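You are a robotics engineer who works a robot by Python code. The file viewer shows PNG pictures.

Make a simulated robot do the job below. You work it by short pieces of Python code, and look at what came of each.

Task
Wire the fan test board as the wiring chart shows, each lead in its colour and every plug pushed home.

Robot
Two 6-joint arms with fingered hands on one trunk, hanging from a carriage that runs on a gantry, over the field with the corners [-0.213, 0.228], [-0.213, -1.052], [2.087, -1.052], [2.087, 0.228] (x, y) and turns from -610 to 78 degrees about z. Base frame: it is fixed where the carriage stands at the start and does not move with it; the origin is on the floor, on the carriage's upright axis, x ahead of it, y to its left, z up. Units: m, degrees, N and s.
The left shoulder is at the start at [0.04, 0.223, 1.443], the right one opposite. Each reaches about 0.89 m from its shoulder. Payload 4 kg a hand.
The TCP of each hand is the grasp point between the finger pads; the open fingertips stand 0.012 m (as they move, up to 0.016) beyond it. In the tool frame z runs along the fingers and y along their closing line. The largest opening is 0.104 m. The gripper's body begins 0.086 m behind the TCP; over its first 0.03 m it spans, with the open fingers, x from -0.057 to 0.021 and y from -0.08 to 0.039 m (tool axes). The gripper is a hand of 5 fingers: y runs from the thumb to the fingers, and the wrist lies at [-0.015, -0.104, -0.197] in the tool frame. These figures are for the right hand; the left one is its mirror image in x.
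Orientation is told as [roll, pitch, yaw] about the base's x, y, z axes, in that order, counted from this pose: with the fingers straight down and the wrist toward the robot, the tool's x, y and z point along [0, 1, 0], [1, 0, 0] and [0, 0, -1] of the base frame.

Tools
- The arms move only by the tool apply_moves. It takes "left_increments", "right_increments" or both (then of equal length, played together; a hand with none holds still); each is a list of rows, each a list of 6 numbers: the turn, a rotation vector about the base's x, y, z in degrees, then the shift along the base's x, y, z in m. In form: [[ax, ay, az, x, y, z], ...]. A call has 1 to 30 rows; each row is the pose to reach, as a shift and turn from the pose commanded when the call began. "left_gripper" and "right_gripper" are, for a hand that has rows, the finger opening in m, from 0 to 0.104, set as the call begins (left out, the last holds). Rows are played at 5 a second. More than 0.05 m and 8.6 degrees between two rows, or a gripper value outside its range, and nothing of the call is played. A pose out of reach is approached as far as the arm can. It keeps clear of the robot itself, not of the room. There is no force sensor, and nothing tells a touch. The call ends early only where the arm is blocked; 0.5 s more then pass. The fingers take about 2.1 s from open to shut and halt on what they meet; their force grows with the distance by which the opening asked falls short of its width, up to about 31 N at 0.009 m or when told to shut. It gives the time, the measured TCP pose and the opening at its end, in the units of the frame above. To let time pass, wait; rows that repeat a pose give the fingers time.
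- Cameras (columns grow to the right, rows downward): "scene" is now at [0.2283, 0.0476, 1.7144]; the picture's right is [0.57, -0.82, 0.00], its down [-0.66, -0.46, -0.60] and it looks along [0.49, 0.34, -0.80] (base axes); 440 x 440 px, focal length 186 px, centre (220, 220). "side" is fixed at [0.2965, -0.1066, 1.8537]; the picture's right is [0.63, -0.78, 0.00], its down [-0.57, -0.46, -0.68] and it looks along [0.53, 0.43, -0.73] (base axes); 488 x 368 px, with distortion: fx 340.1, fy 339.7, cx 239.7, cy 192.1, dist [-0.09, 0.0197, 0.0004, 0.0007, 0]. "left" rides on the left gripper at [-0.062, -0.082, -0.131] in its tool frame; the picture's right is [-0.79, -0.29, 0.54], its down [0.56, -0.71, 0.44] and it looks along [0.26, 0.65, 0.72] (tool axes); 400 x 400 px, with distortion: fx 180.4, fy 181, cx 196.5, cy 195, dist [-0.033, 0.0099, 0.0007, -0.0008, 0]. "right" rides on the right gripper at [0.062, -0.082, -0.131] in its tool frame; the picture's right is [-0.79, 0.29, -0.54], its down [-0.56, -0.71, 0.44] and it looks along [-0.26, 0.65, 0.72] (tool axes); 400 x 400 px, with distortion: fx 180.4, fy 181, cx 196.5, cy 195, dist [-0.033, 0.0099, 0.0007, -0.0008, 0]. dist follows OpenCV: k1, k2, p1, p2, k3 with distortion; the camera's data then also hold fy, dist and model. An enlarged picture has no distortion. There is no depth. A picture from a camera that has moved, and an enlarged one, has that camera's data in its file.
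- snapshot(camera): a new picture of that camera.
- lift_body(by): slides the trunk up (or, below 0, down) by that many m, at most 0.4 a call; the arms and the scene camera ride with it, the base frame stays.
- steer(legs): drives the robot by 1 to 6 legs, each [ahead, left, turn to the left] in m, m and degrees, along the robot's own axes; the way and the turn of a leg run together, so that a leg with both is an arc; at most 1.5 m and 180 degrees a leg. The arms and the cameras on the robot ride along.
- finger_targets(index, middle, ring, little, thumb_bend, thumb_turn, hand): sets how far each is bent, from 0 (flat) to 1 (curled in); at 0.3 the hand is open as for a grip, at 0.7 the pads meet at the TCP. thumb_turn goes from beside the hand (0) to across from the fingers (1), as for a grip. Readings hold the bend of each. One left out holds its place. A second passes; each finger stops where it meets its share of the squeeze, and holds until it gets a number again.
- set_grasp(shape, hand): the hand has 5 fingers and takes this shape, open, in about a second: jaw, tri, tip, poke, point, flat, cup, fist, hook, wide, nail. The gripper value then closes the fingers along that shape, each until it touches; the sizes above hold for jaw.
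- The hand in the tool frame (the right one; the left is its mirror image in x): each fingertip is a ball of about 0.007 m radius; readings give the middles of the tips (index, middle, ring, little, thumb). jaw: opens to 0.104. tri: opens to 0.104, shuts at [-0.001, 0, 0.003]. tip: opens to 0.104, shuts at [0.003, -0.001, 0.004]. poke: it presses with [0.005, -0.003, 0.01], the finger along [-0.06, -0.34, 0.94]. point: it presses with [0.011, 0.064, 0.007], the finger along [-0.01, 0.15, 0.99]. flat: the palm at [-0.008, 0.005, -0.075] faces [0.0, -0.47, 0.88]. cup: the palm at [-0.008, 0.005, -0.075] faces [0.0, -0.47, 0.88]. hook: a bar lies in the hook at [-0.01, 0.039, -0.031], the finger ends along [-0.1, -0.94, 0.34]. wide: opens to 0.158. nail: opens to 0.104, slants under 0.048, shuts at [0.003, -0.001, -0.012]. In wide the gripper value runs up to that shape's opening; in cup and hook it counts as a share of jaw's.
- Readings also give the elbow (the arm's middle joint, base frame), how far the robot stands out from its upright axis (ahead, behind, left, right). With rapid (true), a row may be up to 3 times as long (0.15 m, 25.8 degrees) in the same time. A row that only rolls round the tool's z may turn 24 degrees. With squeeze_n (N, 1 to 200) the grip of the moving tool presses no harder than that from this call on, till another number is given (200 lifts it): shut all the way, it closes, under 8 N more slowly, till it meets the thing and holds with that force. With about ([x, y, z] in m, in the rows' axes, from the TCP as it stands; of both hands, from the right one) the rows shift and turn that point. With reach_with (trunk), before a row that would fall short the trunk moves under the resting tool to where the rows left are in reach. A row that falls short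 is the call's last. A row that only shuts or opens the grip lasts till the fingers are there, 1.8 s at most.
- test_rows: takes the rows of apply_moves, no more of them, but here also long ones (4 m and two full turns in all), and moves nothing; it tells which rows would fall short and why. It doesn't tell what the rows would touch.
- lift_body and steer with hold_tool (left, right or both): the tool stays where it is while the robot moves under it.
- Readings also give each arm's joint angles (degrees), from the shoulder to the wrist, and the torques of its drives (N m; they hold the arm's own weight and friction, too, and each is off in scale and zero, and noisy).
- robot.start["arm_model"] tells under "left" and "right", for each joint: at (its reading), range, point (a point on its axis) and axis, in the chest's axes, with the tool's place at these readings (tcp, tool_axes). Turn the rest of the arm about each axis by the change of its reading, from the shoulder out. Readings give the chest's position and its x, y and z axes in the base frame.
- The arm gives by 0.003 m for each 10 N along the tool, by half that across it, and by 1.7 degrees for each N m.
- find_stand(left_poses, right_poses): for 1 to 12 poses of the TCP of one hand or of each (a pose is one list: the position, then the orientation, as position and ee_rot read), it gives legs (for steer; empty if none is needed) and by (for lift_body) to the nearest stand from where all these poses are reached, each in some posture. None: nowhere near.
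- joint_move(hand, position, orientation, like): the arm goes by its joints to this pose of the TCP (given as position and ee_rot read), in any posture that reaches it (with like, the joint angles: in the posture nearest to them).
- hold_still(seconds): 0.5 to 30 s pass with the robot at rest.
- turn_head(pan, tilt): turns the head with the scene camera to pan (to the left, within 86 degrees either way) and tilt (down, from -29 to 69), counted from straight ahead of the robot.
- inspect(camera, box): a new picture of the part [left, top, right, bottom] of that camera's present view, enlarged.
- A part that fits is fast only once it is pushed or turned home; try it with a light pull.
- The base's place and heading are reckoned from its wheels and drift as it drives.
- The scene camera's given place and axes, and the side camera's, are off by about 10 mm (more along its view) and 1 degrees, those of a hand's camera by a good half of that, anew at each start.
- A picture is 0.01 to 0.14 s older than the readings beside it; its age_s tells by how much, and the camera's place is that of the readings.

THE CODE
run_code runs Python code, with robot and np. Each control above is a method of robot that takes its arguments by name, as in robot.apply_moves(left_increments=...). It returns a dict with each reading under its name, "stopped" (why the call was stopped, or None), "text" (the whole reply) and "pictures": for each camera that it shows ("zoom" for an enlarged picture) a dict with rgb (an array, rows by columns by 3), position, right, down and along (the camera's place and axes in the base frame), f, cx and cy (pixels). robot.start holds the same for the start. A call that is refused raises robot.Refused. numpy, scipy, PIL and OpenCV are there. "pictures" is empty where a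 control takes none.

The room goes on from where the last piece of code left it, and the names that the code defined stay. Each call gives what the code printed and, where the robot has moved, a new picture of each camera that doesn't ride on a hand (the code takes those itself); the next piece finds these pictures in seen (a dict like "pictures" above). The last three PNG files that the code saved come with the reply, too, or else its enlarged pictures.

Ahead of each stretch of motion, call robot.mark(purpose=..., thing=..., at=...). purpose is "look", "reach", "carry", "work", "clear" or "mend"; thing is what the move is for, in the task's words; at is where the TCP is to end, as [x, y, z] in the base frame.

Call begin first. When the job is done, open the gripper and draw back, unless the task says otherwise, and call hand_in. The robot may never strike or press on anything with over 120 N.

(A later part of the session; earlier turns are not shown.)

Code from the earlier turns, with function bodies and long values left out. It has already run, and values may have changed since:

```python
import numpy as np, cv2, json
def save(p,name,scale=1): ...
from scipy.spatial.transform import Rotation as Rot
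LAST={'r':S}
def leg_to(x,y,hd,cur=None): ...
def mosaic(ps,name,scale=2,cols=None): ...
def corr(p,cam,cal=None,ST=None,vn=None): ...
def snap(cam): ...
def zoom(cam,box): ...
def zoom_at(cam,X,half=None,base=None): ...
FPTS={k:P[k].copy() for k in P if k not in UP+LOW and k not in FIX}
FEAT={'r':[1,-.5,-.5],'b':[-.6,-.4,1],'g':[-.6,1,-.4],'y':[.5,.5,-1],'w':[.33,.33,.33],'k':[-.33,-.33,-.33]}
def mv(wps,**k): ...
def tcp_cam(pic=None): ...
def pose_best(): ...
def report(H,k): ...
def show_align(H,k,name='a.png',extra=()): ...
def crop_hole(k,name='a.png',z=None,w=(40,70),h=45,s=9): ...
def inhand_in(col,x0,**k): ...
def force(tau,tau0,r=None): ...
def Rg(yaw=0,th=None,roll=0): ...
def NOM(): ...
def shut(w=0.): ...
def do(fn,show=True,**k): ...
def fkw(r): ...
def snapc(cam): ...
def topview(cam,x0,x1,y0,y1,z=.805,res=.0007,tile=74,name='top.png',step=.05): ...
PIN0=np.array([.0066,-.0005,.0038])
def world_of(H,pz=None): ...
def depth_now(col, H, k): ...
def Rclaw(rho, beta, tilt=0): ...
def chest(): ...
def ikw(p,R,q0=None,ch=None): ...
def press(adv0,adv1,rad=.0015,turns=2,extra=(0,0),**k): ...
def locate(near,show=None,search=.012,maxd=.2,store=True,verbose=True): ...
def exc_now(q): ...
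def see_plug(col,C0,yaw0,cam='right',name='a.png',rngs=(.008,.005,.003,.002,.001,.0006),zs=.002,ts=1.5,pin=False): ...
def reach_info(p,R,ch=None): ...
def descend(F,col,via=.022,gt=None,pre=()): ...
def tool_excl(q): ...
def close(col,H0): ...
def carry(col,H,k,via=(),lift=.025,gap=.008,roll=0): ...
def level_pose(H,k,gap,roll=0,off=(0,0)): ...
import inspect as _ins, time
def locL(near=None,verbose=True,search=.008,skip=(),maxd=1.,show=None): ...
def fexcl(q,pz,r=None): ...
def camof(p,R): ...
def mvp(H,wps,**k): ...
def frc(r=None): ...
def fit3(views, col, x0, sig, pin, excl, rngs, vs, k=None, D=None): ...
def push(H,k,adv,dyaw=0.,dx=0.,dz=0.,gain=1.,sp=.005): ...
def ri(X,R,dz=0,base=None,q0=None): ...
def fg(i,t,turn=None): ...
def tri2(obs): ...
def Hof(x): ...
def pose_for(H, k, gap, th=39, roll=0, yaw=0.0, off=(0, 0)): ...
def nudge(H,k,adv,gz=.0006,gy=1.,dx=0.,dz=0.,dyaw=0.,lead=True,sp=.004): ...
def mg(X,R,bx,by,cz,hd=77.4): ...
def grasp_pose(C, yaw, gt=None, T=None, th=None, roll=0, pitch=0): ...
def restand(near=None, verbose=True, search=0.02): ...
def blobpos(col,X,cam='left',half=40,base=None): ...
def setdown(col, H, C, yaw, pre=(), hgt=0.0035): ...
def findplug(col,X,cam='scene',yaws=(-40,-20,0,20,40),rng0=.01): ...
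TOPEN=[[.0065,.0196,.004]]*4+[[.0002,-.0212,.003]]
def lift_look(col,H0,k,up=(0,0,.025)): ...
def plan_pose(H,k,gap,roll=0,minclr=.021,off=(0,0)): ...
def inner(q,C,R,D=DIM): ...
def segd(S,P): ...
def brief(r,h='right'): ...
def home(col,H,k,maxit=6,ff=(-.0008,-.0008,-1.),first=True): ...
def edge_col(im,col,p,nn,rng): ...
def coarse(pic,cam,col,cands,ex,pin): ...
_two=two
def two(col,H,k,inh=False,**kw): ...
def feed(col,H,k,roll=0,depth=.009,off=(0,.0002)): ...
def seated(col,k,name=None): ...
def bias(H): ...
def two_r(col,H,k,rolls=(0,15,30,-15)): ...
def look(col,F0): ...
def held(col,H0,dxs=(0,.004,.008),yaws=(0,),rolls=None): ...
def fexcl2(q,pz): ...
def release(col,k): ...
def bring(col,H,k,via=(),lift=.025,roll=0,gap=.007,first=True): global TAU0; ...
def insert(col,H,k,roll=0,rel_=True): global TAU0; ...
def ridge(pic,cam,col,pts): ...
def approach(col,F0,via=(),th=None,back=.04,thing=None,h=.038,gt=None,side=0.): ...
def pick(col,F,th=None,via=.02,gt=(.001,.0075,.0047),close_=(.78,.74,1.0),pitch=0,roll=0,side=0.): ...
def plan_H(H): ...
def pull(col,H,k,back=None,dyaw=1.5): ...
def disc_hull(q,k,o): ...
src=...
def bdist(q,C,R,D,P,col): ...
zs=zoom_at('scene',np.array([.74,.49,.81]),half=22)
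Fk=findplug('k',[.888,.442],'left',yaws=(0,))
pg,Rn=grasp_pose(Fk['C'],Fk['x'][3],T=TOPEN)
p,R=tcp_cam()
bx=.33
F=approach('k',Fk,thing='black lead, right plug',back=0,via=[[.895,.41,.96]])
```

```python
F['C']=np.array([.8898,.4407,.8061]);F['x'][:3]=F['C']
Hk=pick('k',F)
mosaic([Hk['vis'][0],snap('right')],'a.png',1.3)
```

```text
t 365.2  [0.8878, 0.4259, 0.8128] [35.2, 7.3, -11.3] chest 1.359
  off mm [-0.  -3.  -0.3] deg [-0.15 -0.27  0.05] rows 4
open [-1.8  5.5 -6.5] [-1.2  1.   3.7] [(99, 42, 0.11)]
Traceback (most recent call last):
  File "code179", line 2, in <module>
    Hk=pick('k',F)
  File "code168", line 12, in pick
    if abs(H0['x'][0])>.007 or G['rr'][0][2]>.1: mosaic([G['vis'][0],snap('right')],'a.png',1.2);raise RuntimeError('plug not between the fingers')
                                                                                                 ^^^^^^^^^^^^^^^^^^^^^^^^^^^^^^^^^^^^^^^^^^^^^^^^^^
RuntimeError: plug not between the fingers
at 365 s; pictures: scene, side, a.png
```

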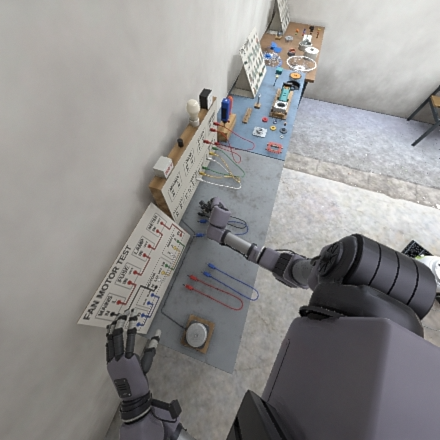

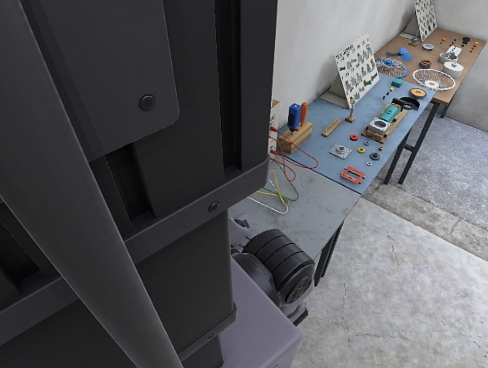

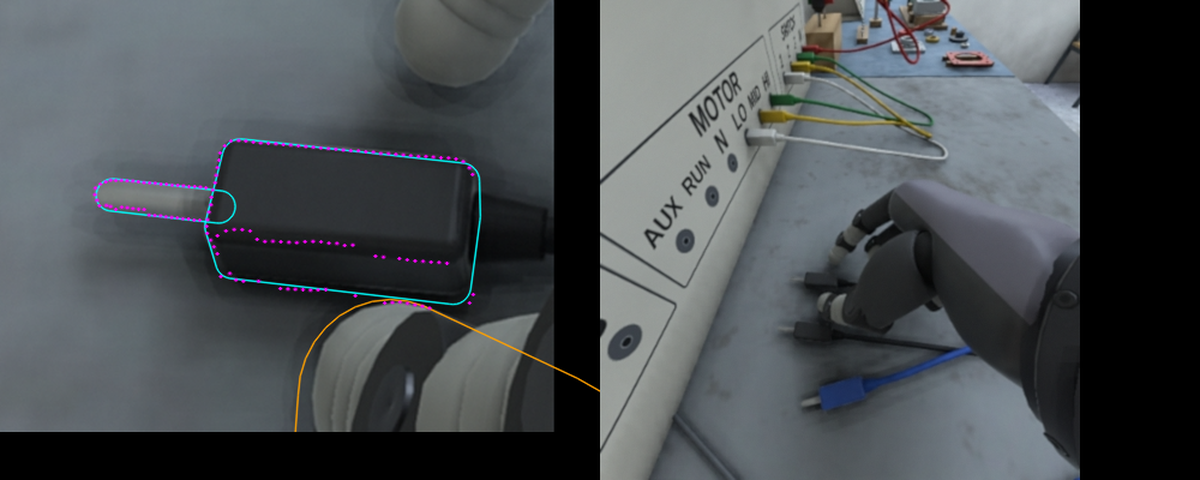

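```python
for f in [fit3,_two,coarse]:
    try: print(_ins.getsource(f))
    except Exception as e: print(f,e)
import re
src=_ins.getsource(fit3)
names=set(re.findall(r'\b([A-Za-z_][A-Za-z_0-9]*)\(',src))
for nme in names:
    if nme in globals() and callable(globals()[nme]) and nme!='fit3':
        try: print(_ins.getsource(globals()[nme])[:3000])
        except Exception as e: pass
mosaic([snap('right')],'a.png',1)
```

```text
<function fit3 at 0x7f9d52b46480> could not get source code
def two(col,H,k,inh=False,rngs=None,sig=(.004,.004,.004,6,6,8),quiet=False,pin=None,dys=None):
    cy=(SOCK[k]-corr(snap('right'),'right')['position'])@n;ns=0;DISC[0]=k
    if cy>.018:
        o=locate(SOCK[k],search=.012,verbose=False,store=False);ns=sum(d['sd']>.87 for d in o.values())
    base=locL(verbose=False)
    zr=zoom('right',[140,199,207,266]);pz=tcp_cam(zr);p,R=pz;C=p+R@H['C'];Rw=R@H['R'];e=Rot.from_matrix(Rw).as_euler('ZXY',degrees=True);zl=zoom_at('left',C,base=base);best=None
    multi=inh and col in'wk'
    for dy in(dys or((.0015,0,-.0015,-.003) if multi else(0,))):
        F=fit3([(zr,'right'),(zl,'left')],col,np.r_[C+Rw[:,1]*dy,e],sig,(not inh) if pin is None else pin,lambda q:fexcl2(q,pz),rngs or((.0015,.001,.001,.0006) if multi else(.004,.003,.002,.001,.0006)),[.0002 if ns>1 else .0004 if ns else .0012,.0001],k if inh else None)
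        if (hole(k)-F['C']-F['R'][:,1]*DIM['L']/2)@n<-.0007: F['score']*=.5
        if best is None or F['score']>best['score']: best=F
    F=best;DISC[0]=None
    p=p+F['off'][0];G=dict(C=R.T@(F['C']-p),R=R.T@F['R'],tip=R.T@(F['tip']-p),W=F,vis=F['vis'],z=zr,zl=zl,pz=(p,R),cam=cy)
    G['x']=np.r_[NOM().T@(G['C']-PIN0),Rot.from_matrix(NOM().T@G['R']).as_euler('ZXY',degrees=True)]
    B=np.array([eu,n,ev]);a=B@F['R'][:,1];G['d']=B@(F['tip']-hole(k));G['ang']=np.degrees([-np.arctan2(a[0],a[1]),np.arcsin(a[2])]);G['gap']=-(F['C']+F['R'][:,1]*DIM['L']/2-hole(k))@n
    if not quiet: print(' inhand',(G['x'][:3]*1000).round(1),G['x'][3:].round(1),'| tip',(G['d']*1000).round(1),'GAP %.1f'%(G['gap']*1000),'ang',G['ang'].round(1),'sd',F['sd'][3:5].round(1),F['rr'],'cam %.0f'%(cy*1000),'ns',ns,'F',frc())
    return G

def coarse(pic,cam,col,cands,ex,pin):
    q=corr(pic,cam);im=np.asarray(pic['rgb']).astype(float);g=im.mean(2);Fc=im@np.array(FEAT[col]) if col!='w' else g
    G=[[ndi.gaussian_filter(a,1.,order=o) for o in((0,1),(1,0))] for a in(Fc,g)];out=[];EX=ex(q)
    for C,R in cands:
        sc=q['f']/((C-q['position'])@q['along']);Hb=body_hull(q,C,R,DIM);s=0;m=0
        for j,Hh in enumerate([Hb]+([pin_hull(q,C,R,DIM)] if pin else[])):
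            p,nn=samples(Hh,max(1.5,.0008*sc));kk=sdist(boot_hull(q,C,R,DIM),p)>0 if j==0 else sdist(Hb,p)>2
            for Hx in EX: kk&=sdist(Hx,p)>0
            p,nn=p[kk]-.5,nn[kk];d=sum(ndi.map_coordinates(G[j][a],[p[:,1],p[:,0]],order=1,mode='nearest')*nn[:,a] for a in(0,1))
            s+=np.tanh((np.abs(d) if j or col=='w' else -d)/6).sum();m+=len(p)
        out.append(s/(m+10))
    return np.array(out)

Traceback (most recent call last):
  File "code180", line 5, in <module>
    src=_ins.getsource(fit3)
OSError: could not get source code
at 365 s; pictures: none, as the robot has not moved
```

```python
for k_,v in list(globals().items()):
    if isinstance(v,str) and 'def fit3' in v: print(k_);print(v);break
print(FEAT)
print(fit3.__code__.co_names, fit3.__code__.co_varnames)
z=zoom('right',[140,199,207,266]);im=np.asarray(z['rgb']).astype(float);print(im.shape)
print(im[100:290:4,260].mean(1).round())
print(im[180,60:460:6].mean(1).round())
mosaic([np.clip(im*2.5,0,255).astype(np.uint8)],'a.png',2)
```

```text
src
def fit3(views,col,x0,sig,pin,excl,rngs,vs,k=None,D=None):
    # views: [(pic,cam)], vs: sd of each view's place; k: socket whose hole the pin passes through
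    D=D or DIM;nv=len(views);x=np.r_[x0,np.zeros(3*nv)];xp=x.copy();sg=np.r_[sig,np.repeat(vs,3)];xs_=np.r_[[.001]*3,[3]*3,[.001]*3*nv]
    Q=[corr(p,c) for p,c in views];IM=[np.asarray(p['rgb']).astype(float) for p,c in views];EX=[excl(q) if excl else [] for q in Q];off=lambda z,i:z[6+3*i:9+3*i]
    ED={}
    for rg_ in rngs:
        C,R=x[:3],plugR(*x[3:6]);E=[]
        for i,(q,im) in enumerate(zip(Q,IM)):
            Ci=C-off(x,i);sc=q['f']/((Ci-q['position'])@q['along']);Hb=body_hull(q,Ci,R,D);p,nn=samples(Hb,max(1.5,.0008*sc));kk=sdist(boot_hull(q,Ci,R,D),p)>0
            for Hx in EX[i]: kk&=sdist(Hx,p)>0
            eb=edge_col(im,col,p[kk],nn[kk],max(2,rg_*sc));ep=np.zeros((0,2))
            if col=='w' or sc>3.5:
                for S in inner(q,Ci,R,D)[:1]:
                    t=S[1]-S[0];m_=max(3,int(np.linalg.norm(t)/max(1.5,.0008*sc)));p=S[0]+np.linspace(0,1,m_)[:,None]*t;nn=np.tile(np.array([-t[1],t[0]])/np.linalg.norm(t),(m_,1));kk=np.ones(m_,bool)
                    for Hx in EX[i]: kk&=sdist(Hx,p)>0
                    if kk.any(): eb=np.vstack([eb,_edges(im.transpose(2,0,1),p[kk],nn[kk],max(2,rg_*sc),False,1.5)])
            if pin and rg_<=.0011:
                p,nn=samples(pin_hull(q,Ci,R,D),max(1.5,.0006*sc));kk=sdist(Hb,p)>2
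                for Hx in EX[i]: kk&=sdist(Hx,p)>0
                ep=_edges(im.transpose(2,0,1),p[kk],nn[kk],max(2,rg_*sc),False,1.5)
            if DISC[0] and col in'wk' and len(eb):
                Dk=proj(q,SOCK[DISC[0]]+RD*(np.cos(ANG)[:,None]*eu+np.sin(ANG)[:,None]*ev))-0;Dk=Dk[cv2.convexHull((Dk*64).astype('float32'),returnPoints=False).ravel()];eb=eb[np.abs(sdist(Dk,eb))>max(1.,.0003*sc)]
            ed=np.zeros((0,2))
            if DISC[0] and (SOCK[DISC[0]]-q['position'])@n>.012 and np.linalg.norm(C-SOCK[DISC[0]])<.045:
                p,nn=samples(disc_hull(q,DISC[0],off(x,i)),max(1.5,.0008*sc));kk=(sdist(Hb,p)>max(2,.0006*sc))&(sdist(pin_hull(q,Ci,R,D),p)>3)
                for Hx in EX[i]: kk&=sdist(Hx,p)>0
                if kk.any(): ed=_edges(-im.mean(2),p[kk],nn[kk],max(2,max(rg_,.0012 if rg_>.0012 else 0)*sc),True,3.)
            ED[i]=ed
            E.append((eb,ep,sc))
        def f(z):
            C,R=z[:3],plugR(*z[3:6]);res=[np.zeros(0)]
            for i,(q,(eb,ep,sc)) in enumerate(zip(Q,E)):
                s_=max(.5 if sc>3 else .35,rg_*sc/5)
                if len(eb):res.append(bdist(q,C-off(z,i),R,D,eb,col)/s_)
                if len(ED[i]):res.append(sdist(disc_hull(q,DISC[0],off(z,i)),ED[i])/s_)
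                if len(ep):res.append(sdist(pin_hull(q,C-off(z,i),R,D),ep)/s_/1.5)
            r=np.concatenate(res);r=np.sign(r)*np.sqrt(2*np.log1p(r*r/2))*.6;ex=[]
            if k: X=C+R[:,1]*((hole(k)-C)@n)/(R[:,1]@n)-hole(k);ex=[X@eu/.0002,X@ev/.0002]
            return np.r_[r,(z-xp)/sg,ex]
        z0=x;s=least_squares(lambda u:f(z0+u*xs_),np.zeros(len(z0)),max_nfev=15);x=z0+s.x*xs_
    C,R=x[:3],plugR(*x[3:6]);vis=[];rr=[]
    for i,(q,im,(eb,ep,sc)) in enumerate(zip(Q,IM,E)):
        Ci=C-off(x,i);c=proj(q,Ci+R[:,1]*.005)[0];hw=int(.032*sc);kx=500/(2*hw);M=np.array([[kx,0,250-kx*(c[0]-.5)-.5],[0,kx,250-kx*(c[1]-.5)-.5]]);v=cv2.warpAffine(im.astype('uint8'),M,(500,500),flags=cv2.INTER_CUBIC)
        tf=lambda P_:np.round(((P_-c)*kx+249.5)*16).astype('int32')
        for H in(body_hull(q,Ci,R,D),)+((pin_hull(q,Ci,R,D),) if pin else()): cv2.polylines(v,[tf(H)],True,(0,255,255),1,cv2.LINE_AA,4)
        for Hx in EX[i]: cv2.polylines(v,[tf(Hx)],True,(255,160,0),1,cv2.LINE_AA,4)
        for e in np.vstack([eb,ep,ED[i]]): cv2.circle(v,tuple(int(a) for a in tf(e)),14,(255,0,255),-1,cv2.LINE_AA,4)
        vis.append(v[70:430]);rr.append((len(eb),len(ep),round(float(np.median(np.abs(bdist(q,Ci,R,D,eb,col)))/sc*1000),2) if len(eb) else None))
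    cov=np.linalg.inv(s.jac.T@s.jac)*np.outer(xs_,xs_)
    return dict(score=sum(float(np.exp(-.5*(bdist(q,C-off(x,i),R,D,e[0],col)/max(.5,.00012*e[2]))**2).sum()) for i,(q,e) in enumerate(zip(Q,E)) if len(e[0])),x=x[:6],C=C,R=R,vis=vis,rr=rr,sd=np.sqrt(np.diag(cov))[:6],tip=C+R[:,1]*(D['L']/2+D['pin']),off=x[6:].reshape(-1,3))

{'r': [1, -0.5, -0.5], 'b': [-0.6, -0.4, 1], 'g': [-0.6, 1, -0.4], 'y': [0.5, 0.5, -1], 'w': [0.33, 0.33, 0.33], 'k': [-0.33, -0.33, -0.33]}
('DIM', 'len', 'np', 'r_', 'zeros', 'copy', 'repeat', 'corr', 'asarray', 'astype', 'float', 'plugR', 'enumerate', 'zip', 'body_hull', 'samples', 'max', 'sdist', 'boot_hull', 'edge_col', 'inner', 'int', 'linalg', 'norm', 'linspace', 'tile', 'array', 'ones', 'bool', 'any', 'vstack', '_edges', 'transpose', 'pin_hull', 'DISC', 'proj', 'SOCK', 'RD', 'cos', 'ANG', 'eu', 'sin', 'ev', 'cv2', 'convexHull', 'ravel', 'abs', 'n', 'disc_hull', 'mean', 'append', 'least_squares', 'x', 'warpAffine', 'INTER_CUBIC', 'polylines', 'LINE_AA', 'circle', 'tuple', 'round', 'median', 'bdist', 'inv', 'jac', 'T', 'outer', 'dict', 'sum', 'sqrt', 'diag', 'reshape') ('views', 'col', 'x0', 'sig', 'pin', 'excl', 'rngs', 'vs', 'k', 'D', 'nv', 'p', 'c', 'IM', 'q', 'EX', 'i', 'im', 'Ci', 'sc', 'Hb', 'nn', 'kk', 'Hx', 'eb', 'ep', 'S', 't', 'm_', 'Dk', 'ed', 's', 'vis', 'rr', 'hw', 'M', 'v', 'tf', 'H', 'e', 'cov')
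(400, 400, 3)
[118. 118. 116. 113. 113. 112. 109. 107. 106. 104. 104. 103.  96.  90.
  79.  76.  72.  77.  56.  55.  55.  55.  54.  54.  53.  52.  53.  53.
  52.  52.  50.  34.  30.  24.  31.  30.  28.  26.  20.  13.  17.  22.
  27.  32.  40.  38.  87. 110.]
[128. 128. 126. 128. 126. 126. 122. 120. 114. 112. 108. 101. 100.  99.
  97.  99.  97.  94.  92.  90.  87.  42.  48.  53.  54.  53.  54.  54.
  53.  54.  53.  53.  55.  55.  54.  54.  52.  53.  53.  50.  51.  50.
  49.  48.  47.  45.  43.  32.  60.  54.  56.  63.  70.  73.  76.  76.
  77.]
at 365 s; pictures: a.png
```

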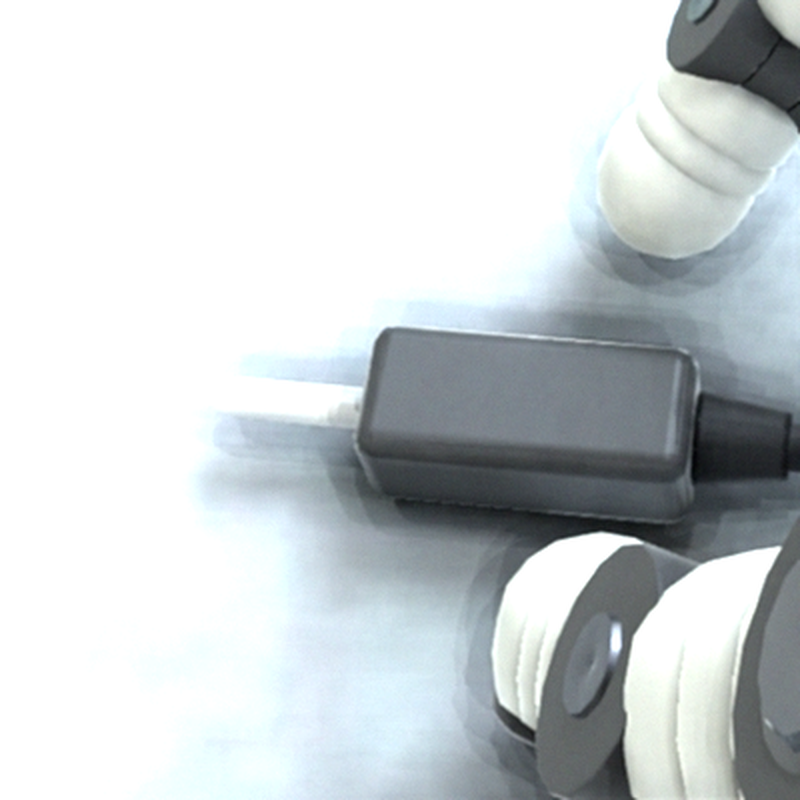

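```python
r=fg(.78,.74,1.0)
H0=dict(x=np.array([-.0018,.0055,-.0065,-1.2,1.,3.7]))
Hk=held('k',H0,dxs=(.002,.006,.011),yaws=(4,10))
z=Hk['z']
mosaic([Hk['vis'][0],np.clip(np.asarray(z['rgb'])*1.8,0,255).astype(np.uint8),snap('right')],'a.png',1.2)
```

```text
t 366.4 [0.64, 1.0, 1.0, 1.0, 0.7, 1.0] [0.0072, 0.017, 0.003] [0.0001, -0.0033, 0.002]
held [0.6 2.5 0.5] [10.4  7.4 16. ] [(73, 18, 0.07)]
at 366 s; pictures: scene, side, a.png
```

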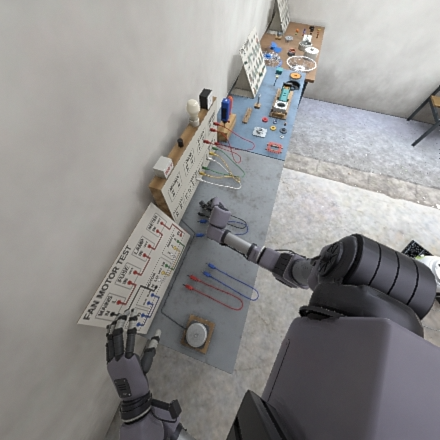

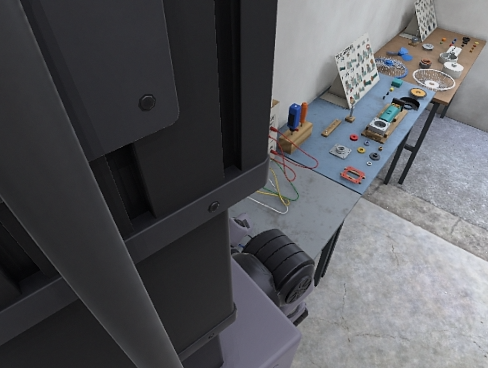

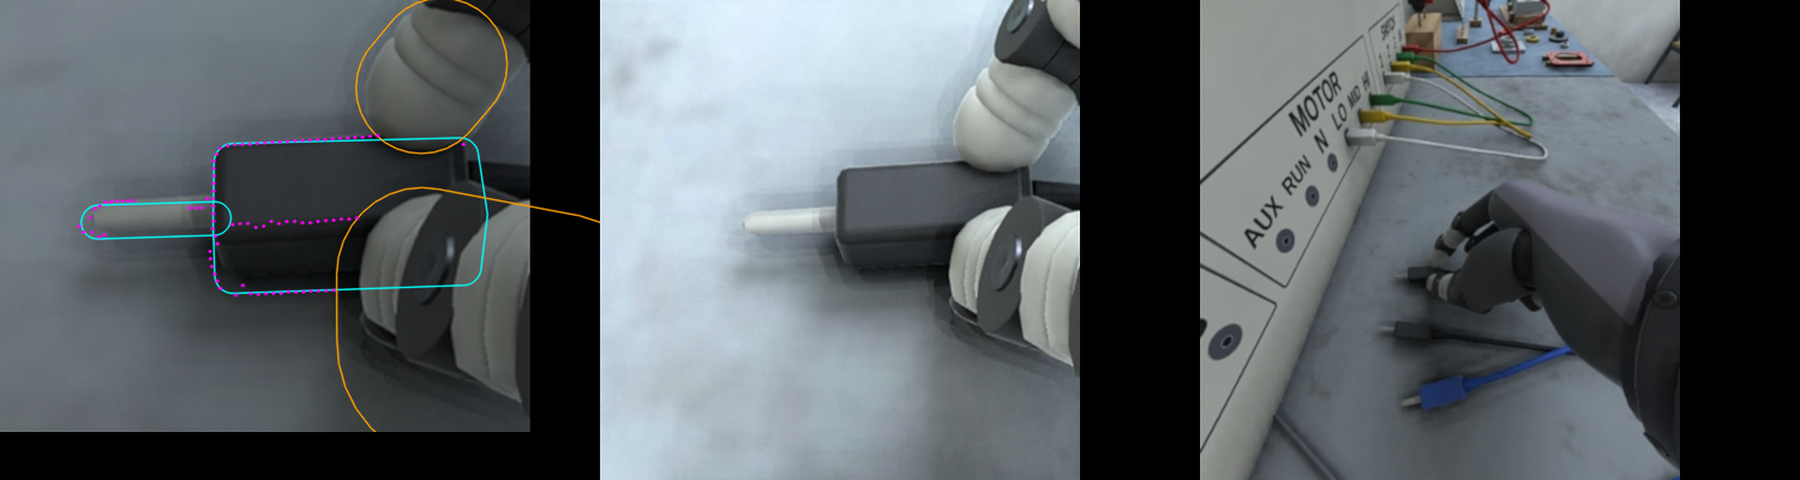

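```python
for k_,v in list(globals().items()):
    if isinstance(v,dict) and 'x' in v and 'pz' in v and len(np.ravel(v['x']))==6: print(k_,(v['x'][:3]*1000).round(1),v['x'][3:].round(1),'gap' in v)
z=zoom('right',[140,199,207,266]);pz=tcp_cam(z);p,R=pz
for x in ([.007,.004,-.0068,7,1,0],[.005,.004,-.0068,9,1,0]):
    G=Hof(np.array(x));F_=fit3([(z,'right')],'k',np.r_[p+R@G['C'],Rot.from_matrix(R@G['R']).as_euler('ZXY',degrees=True)],(.004,.004,.0005,8,2,3),True,lambda q:fexcl(q,pz),(.002,.0015,.001,.0006),[.00002])
    h=np.r_[NOM().T@(R.T@(F_['C']-p)-PIN0),Rot.from_matrix(NOM().T@R.T@F_['R']).as_euler('ZXY',degrees=True)];print((h[:3]*1000).round(1),h[3:].round(1),F_['rr'],F_['score'])
mosaic([F_['vis'][0]],'a.png',1.5)
```

```text
Hx [ 7.2  2.7 -9.3] [ 6.4 -1.5 -1.4] True
H5 [ 9.7  6.2 -4.3] [12.4  7.2  3.1] True
H6 [10.   6.4 -4.9] [12.6  7.5  2.9] True
H7 [10.3  5.6 -5.2] [14.3  8.1  4.1] True
H8 [10.3  3.2 -4.7] [17.8  8.6  2.4] True
H9 [11.7  3.  -5.5] [14.7  6.5  2.8] True
H10 [11.9  3.3 -4.4] [11.7  7.1  0.6] True
Hn [ 8.2  1.6 -8.2] [10.2  2.9 -0.9] False
H11 [11.1  2.7 -4.3] [17.1  7.8 -0.8] True
H12 [10.8  5.2 -4.2] [12.6  6.7  1.2] True
Hg [12.9  1.8 -6.4] [14.4  1.4  9.7] False
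Hg2 [ 8.1  4.  -4.5] [-10.   -0.2  -5.2] True
Hg5 [ 4.7  2.2 -4.9] [ 13.1  14.1 -17. ] True
Hg6 [ 3.6  0.7 -4.7] [ 15.9  11.1 -20.6] True
Hg7 [ 3.2  1.2 -4.3] [ 13.3  12.3 -19.8] True
Hg8 [ 3.2  1.  -4.2] [ 11.4  11.2 -19. ] True
Hg9 [ 3.4 -0.2 -5.3] [ 13.9   4.9 -20.2] True
Hg10 [ 3.4 -1.1 -5.4] [ 14.9  -0.4 -20.5] True
Hg11 [ 3.9 -2.9 -5.1] [ 13.8  -3.8 -21.4] True
Hg12 [ 4.2 -0.7 -6.2] [ 12.4  -4.1 -21.1] True
Hg13 [ 3.9  0.1 -6.4] [ 11.8  -4.7 -20.1] True
Hr [ 5.4  2.1 -7.9] [11.2  2.9 -4.5] False
Hw [ 7.4  1.4 -5.8] [ 8.1 -0.1 -1.2] False
Hw1 [ 8.1  1.6 -7.9] [ 8.4 -0.9 -0.5] True
Hw2 [ 5.8  5.7 -8.3] [9.3 2.  1.8] True
Hw3 [ 6.4  4.4 -8.4] [10.9  0.2  2. ] True
Hw4 [ 6.6  4.1 -8.3] [11.3  0.2  2.2] True
Hw5 [ 6.9  4.9 -8.8] [ 7.8 -2.3  3.1] True
Hw6 [ 6.7  3.3 -8.3] [12.1  0.1  3.7] True
Hw7 [ 7.   4.4 -9. ] [ 9.4 -1.4  4.4] True
Hg1 [17.   1.9 -5. ] [10.7  0.  34.4] True
Hy [  8.    4.5 -12.1] [8.  3.5 2.1] False
Hy1 [ 6.   3.3 -7.4] [ 7.9  3.5 -3.6] True
Hr1 [ 5.6  2.8 -7.7] [ 8.6  3.7 -3.6] True
Hk [0.6 2.5 0.5] [10.4  7.4 16. ] False
[ 5.8  4.4 -6.9] [ 0.1  2.9 -0.7] [(40, 22, 0.11)] 20.790175728306508
[ 4.8  4.1 -7. ] [8.  1.5 2.8] [(66, 45, 0.09)] 39.305306349138434
at 366 s; pictures: a.png
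```

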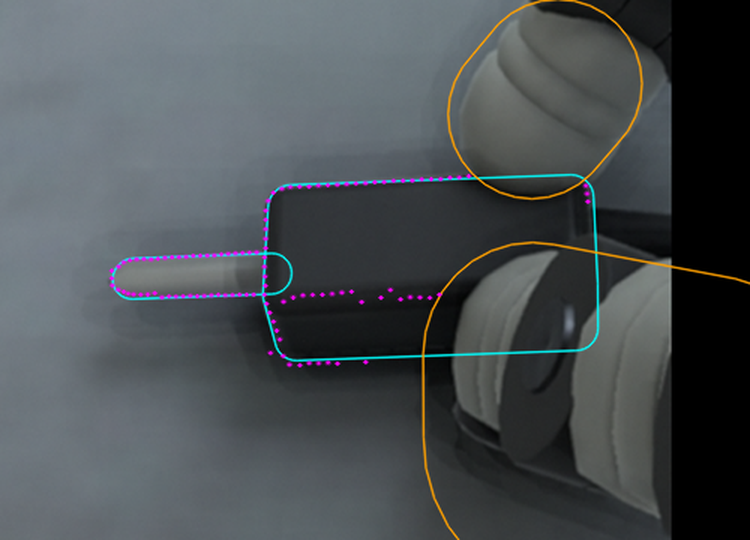

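```python
Hk=Hof(np.array([.0052,.0038,-.0073,8,1.5,1.5]))
Hk1=bring('k',plan_H(Hk),'N')
mosaic(Hk1['vis']+[snap('right')],'a.png',1.3)
```

```text
th 37.0 clr 25 [ 36.   8. -18.]
t 368.1  [0.956, 0.4794, 0.8692] [36.1, 8.1, -18.2] chest 1.359
  off mm [-1.6  0.  -0.8] deg [-0.08  0.36  0.16] rows 7
held [ 5.2  4.5 -7. ] [ 7.8  0.6 -6.1] [(76, 45, 0.04)]
 inhand [ 6.   4.9 -8.8] [ 7.1 -0.9 -3.8] | tip [-0.2 -3.3 -2. ] GAP 16.8 ang [-0.6  0. ] sd [0.3 0.4] [(76, 44, 0.03), (66, 29, 0.11)] cam 50 ns 6 F [0. 0. 0.]
at 368 s; pictures: scene, side, a.png
```

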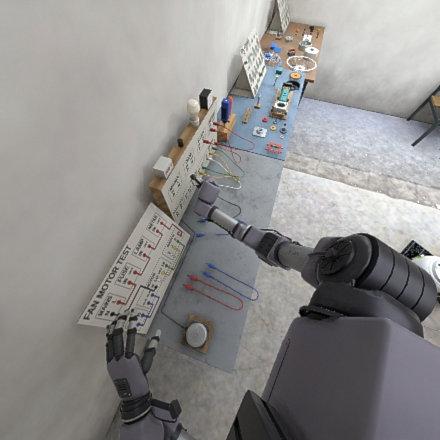

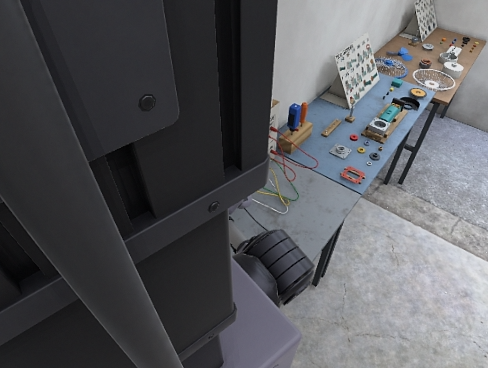

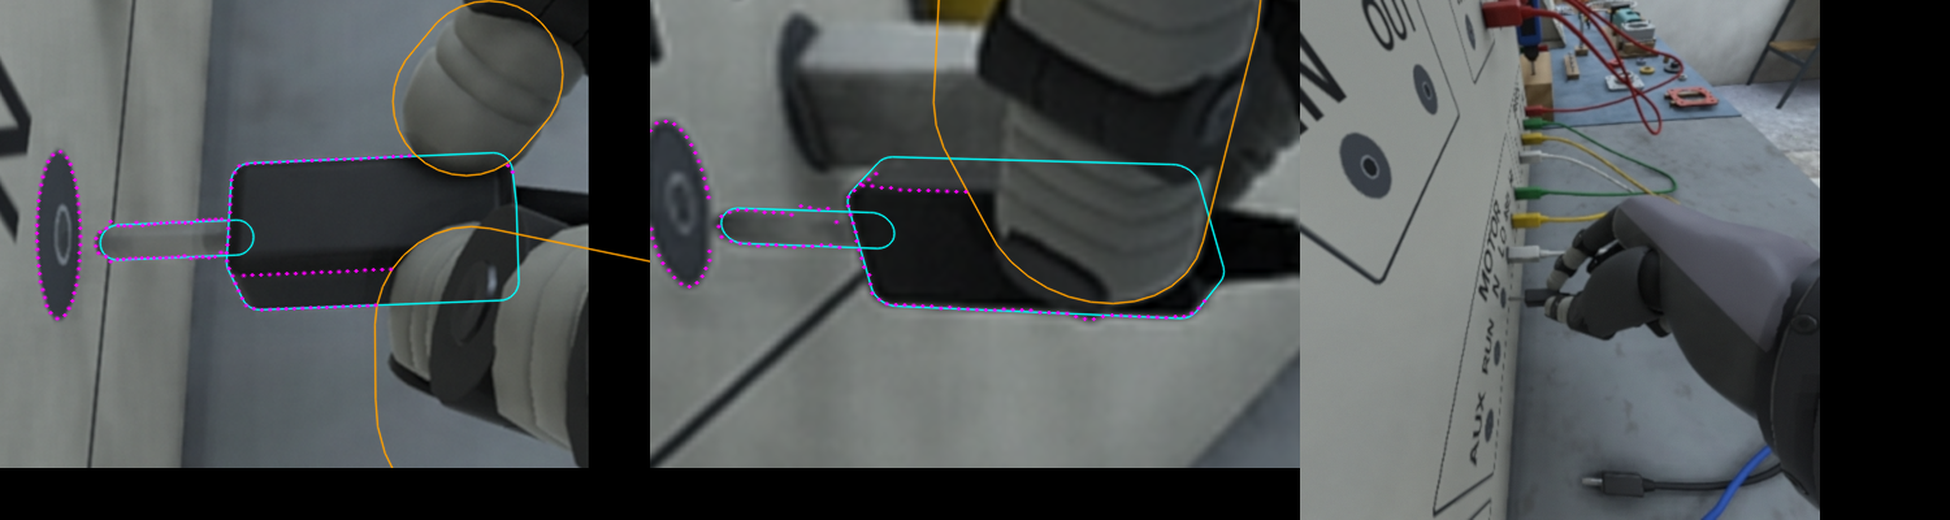

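```python
Hx,ok=insert('k',Hk1,'N');print(ok)
```

```text
t 369.8  [0.9572, 0.4889, 0.8702] [36.2, 7.7, -17.9] chest 1.359
  off mm [ 0.5 -5.3 -2.5] deg [-0.11 -0.05 -0.41] rows 6
 inhand [ 6.1  4.7 -8.8] [ 7.5  0.  -4.3] | tip [-0.1  5.5  0.1] GAP 8.0 ang [0.2 1. ] sd [0.5 0.5] [(75, 0, 0.03), (66, 0, 0.13)] cam 43 ns 5 F [ 1.1  4.3 -1.7]
t 371.2  [0.9571, 0.4981, 0.8722] [35.9, 7.7, -19.3] chest 1.36
  off mm [ 2.  -6.6  0.5] deg [-0.4   0.17 -0.41] rows 6
 inhand [ 6.4  3.4 -8.9] [ 8.7 -1.  -4.7] | tip [ 0.  13.6 -0. ] GAP -0.1 ang [-0.1 -0.1] sd [0.6 0.6] [(68, 0, 0.04), (54, 0, 0.16)] cam 30 ns 5 F [-0.4 10.3 -2.2]
t 372.4  [0.9564, 0.4962, 0.8709] [36.4, 7.9, -17.6] chest 1.358
  off mm [-0.9  8.  -2.2] deg [ 0.27  0.16 -0.07] rows 4
 inhand [ 6.3  5.4 -9.2] [ 6.3 -2.3 -3.7] | tip [ 0.1 13.5 -0.3] GAP 0.0 ang [-0.9 -1.1] sd [0.5 0.6] [(63, 0, 0.03), (61, 0, 0.16)] cam 37 ns 5 F [-0.2 -4.1  2.1]
t 373.6 [0.6, 1.0, 1.0, 1.0, 0.59, 1.0] [0.0068, 0.0196, 0.0036] [-0.0003, -0.0209, 0.003]
True
at 374 s; pictures: scene, side, a.png
```

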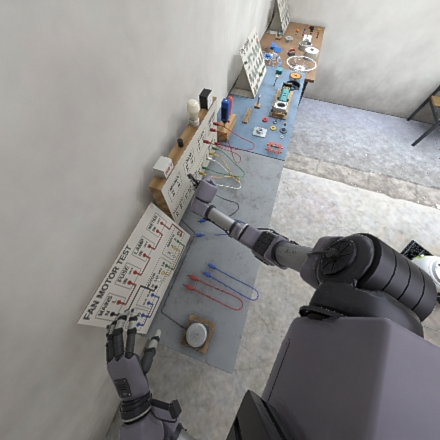

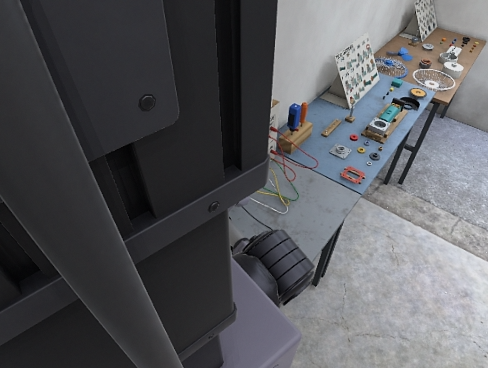

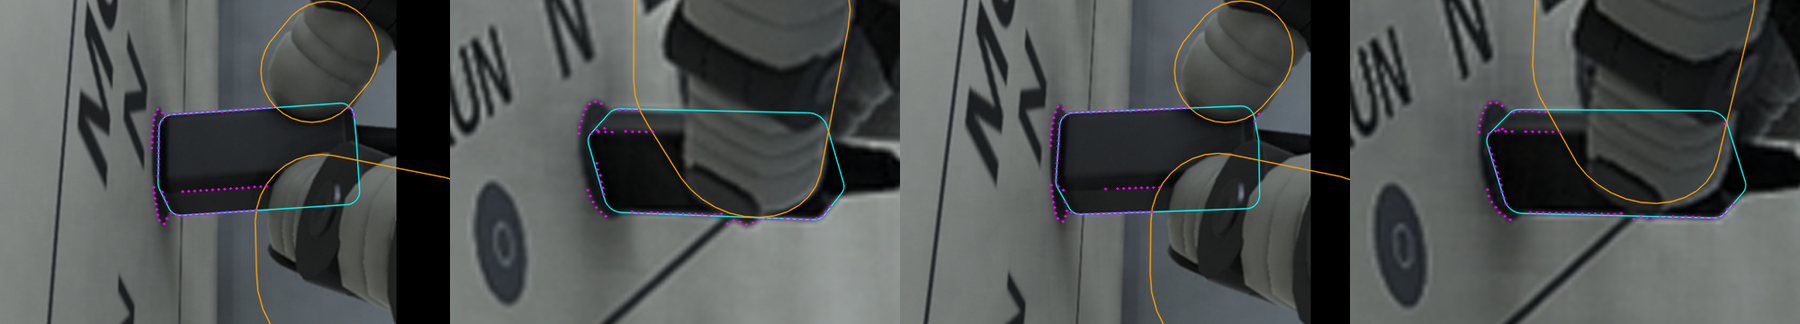

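```python
tv=topview('scene',.45,1.15,.08,.6,res=.0005,name='b.png')
z1=zoom_at('left',np.array([.735,.47,.803]));z2=zoom_at('scene',np.array([.735,.47,.803]))
mosaic([np.clip(np.asarray(z1['rgb'])*1.4,0,255).astype(np.uint8),np.asarray(z2['rgb'])],'a.png',2)
```

```text
at 374 s; pictures: b.png, a.png
```

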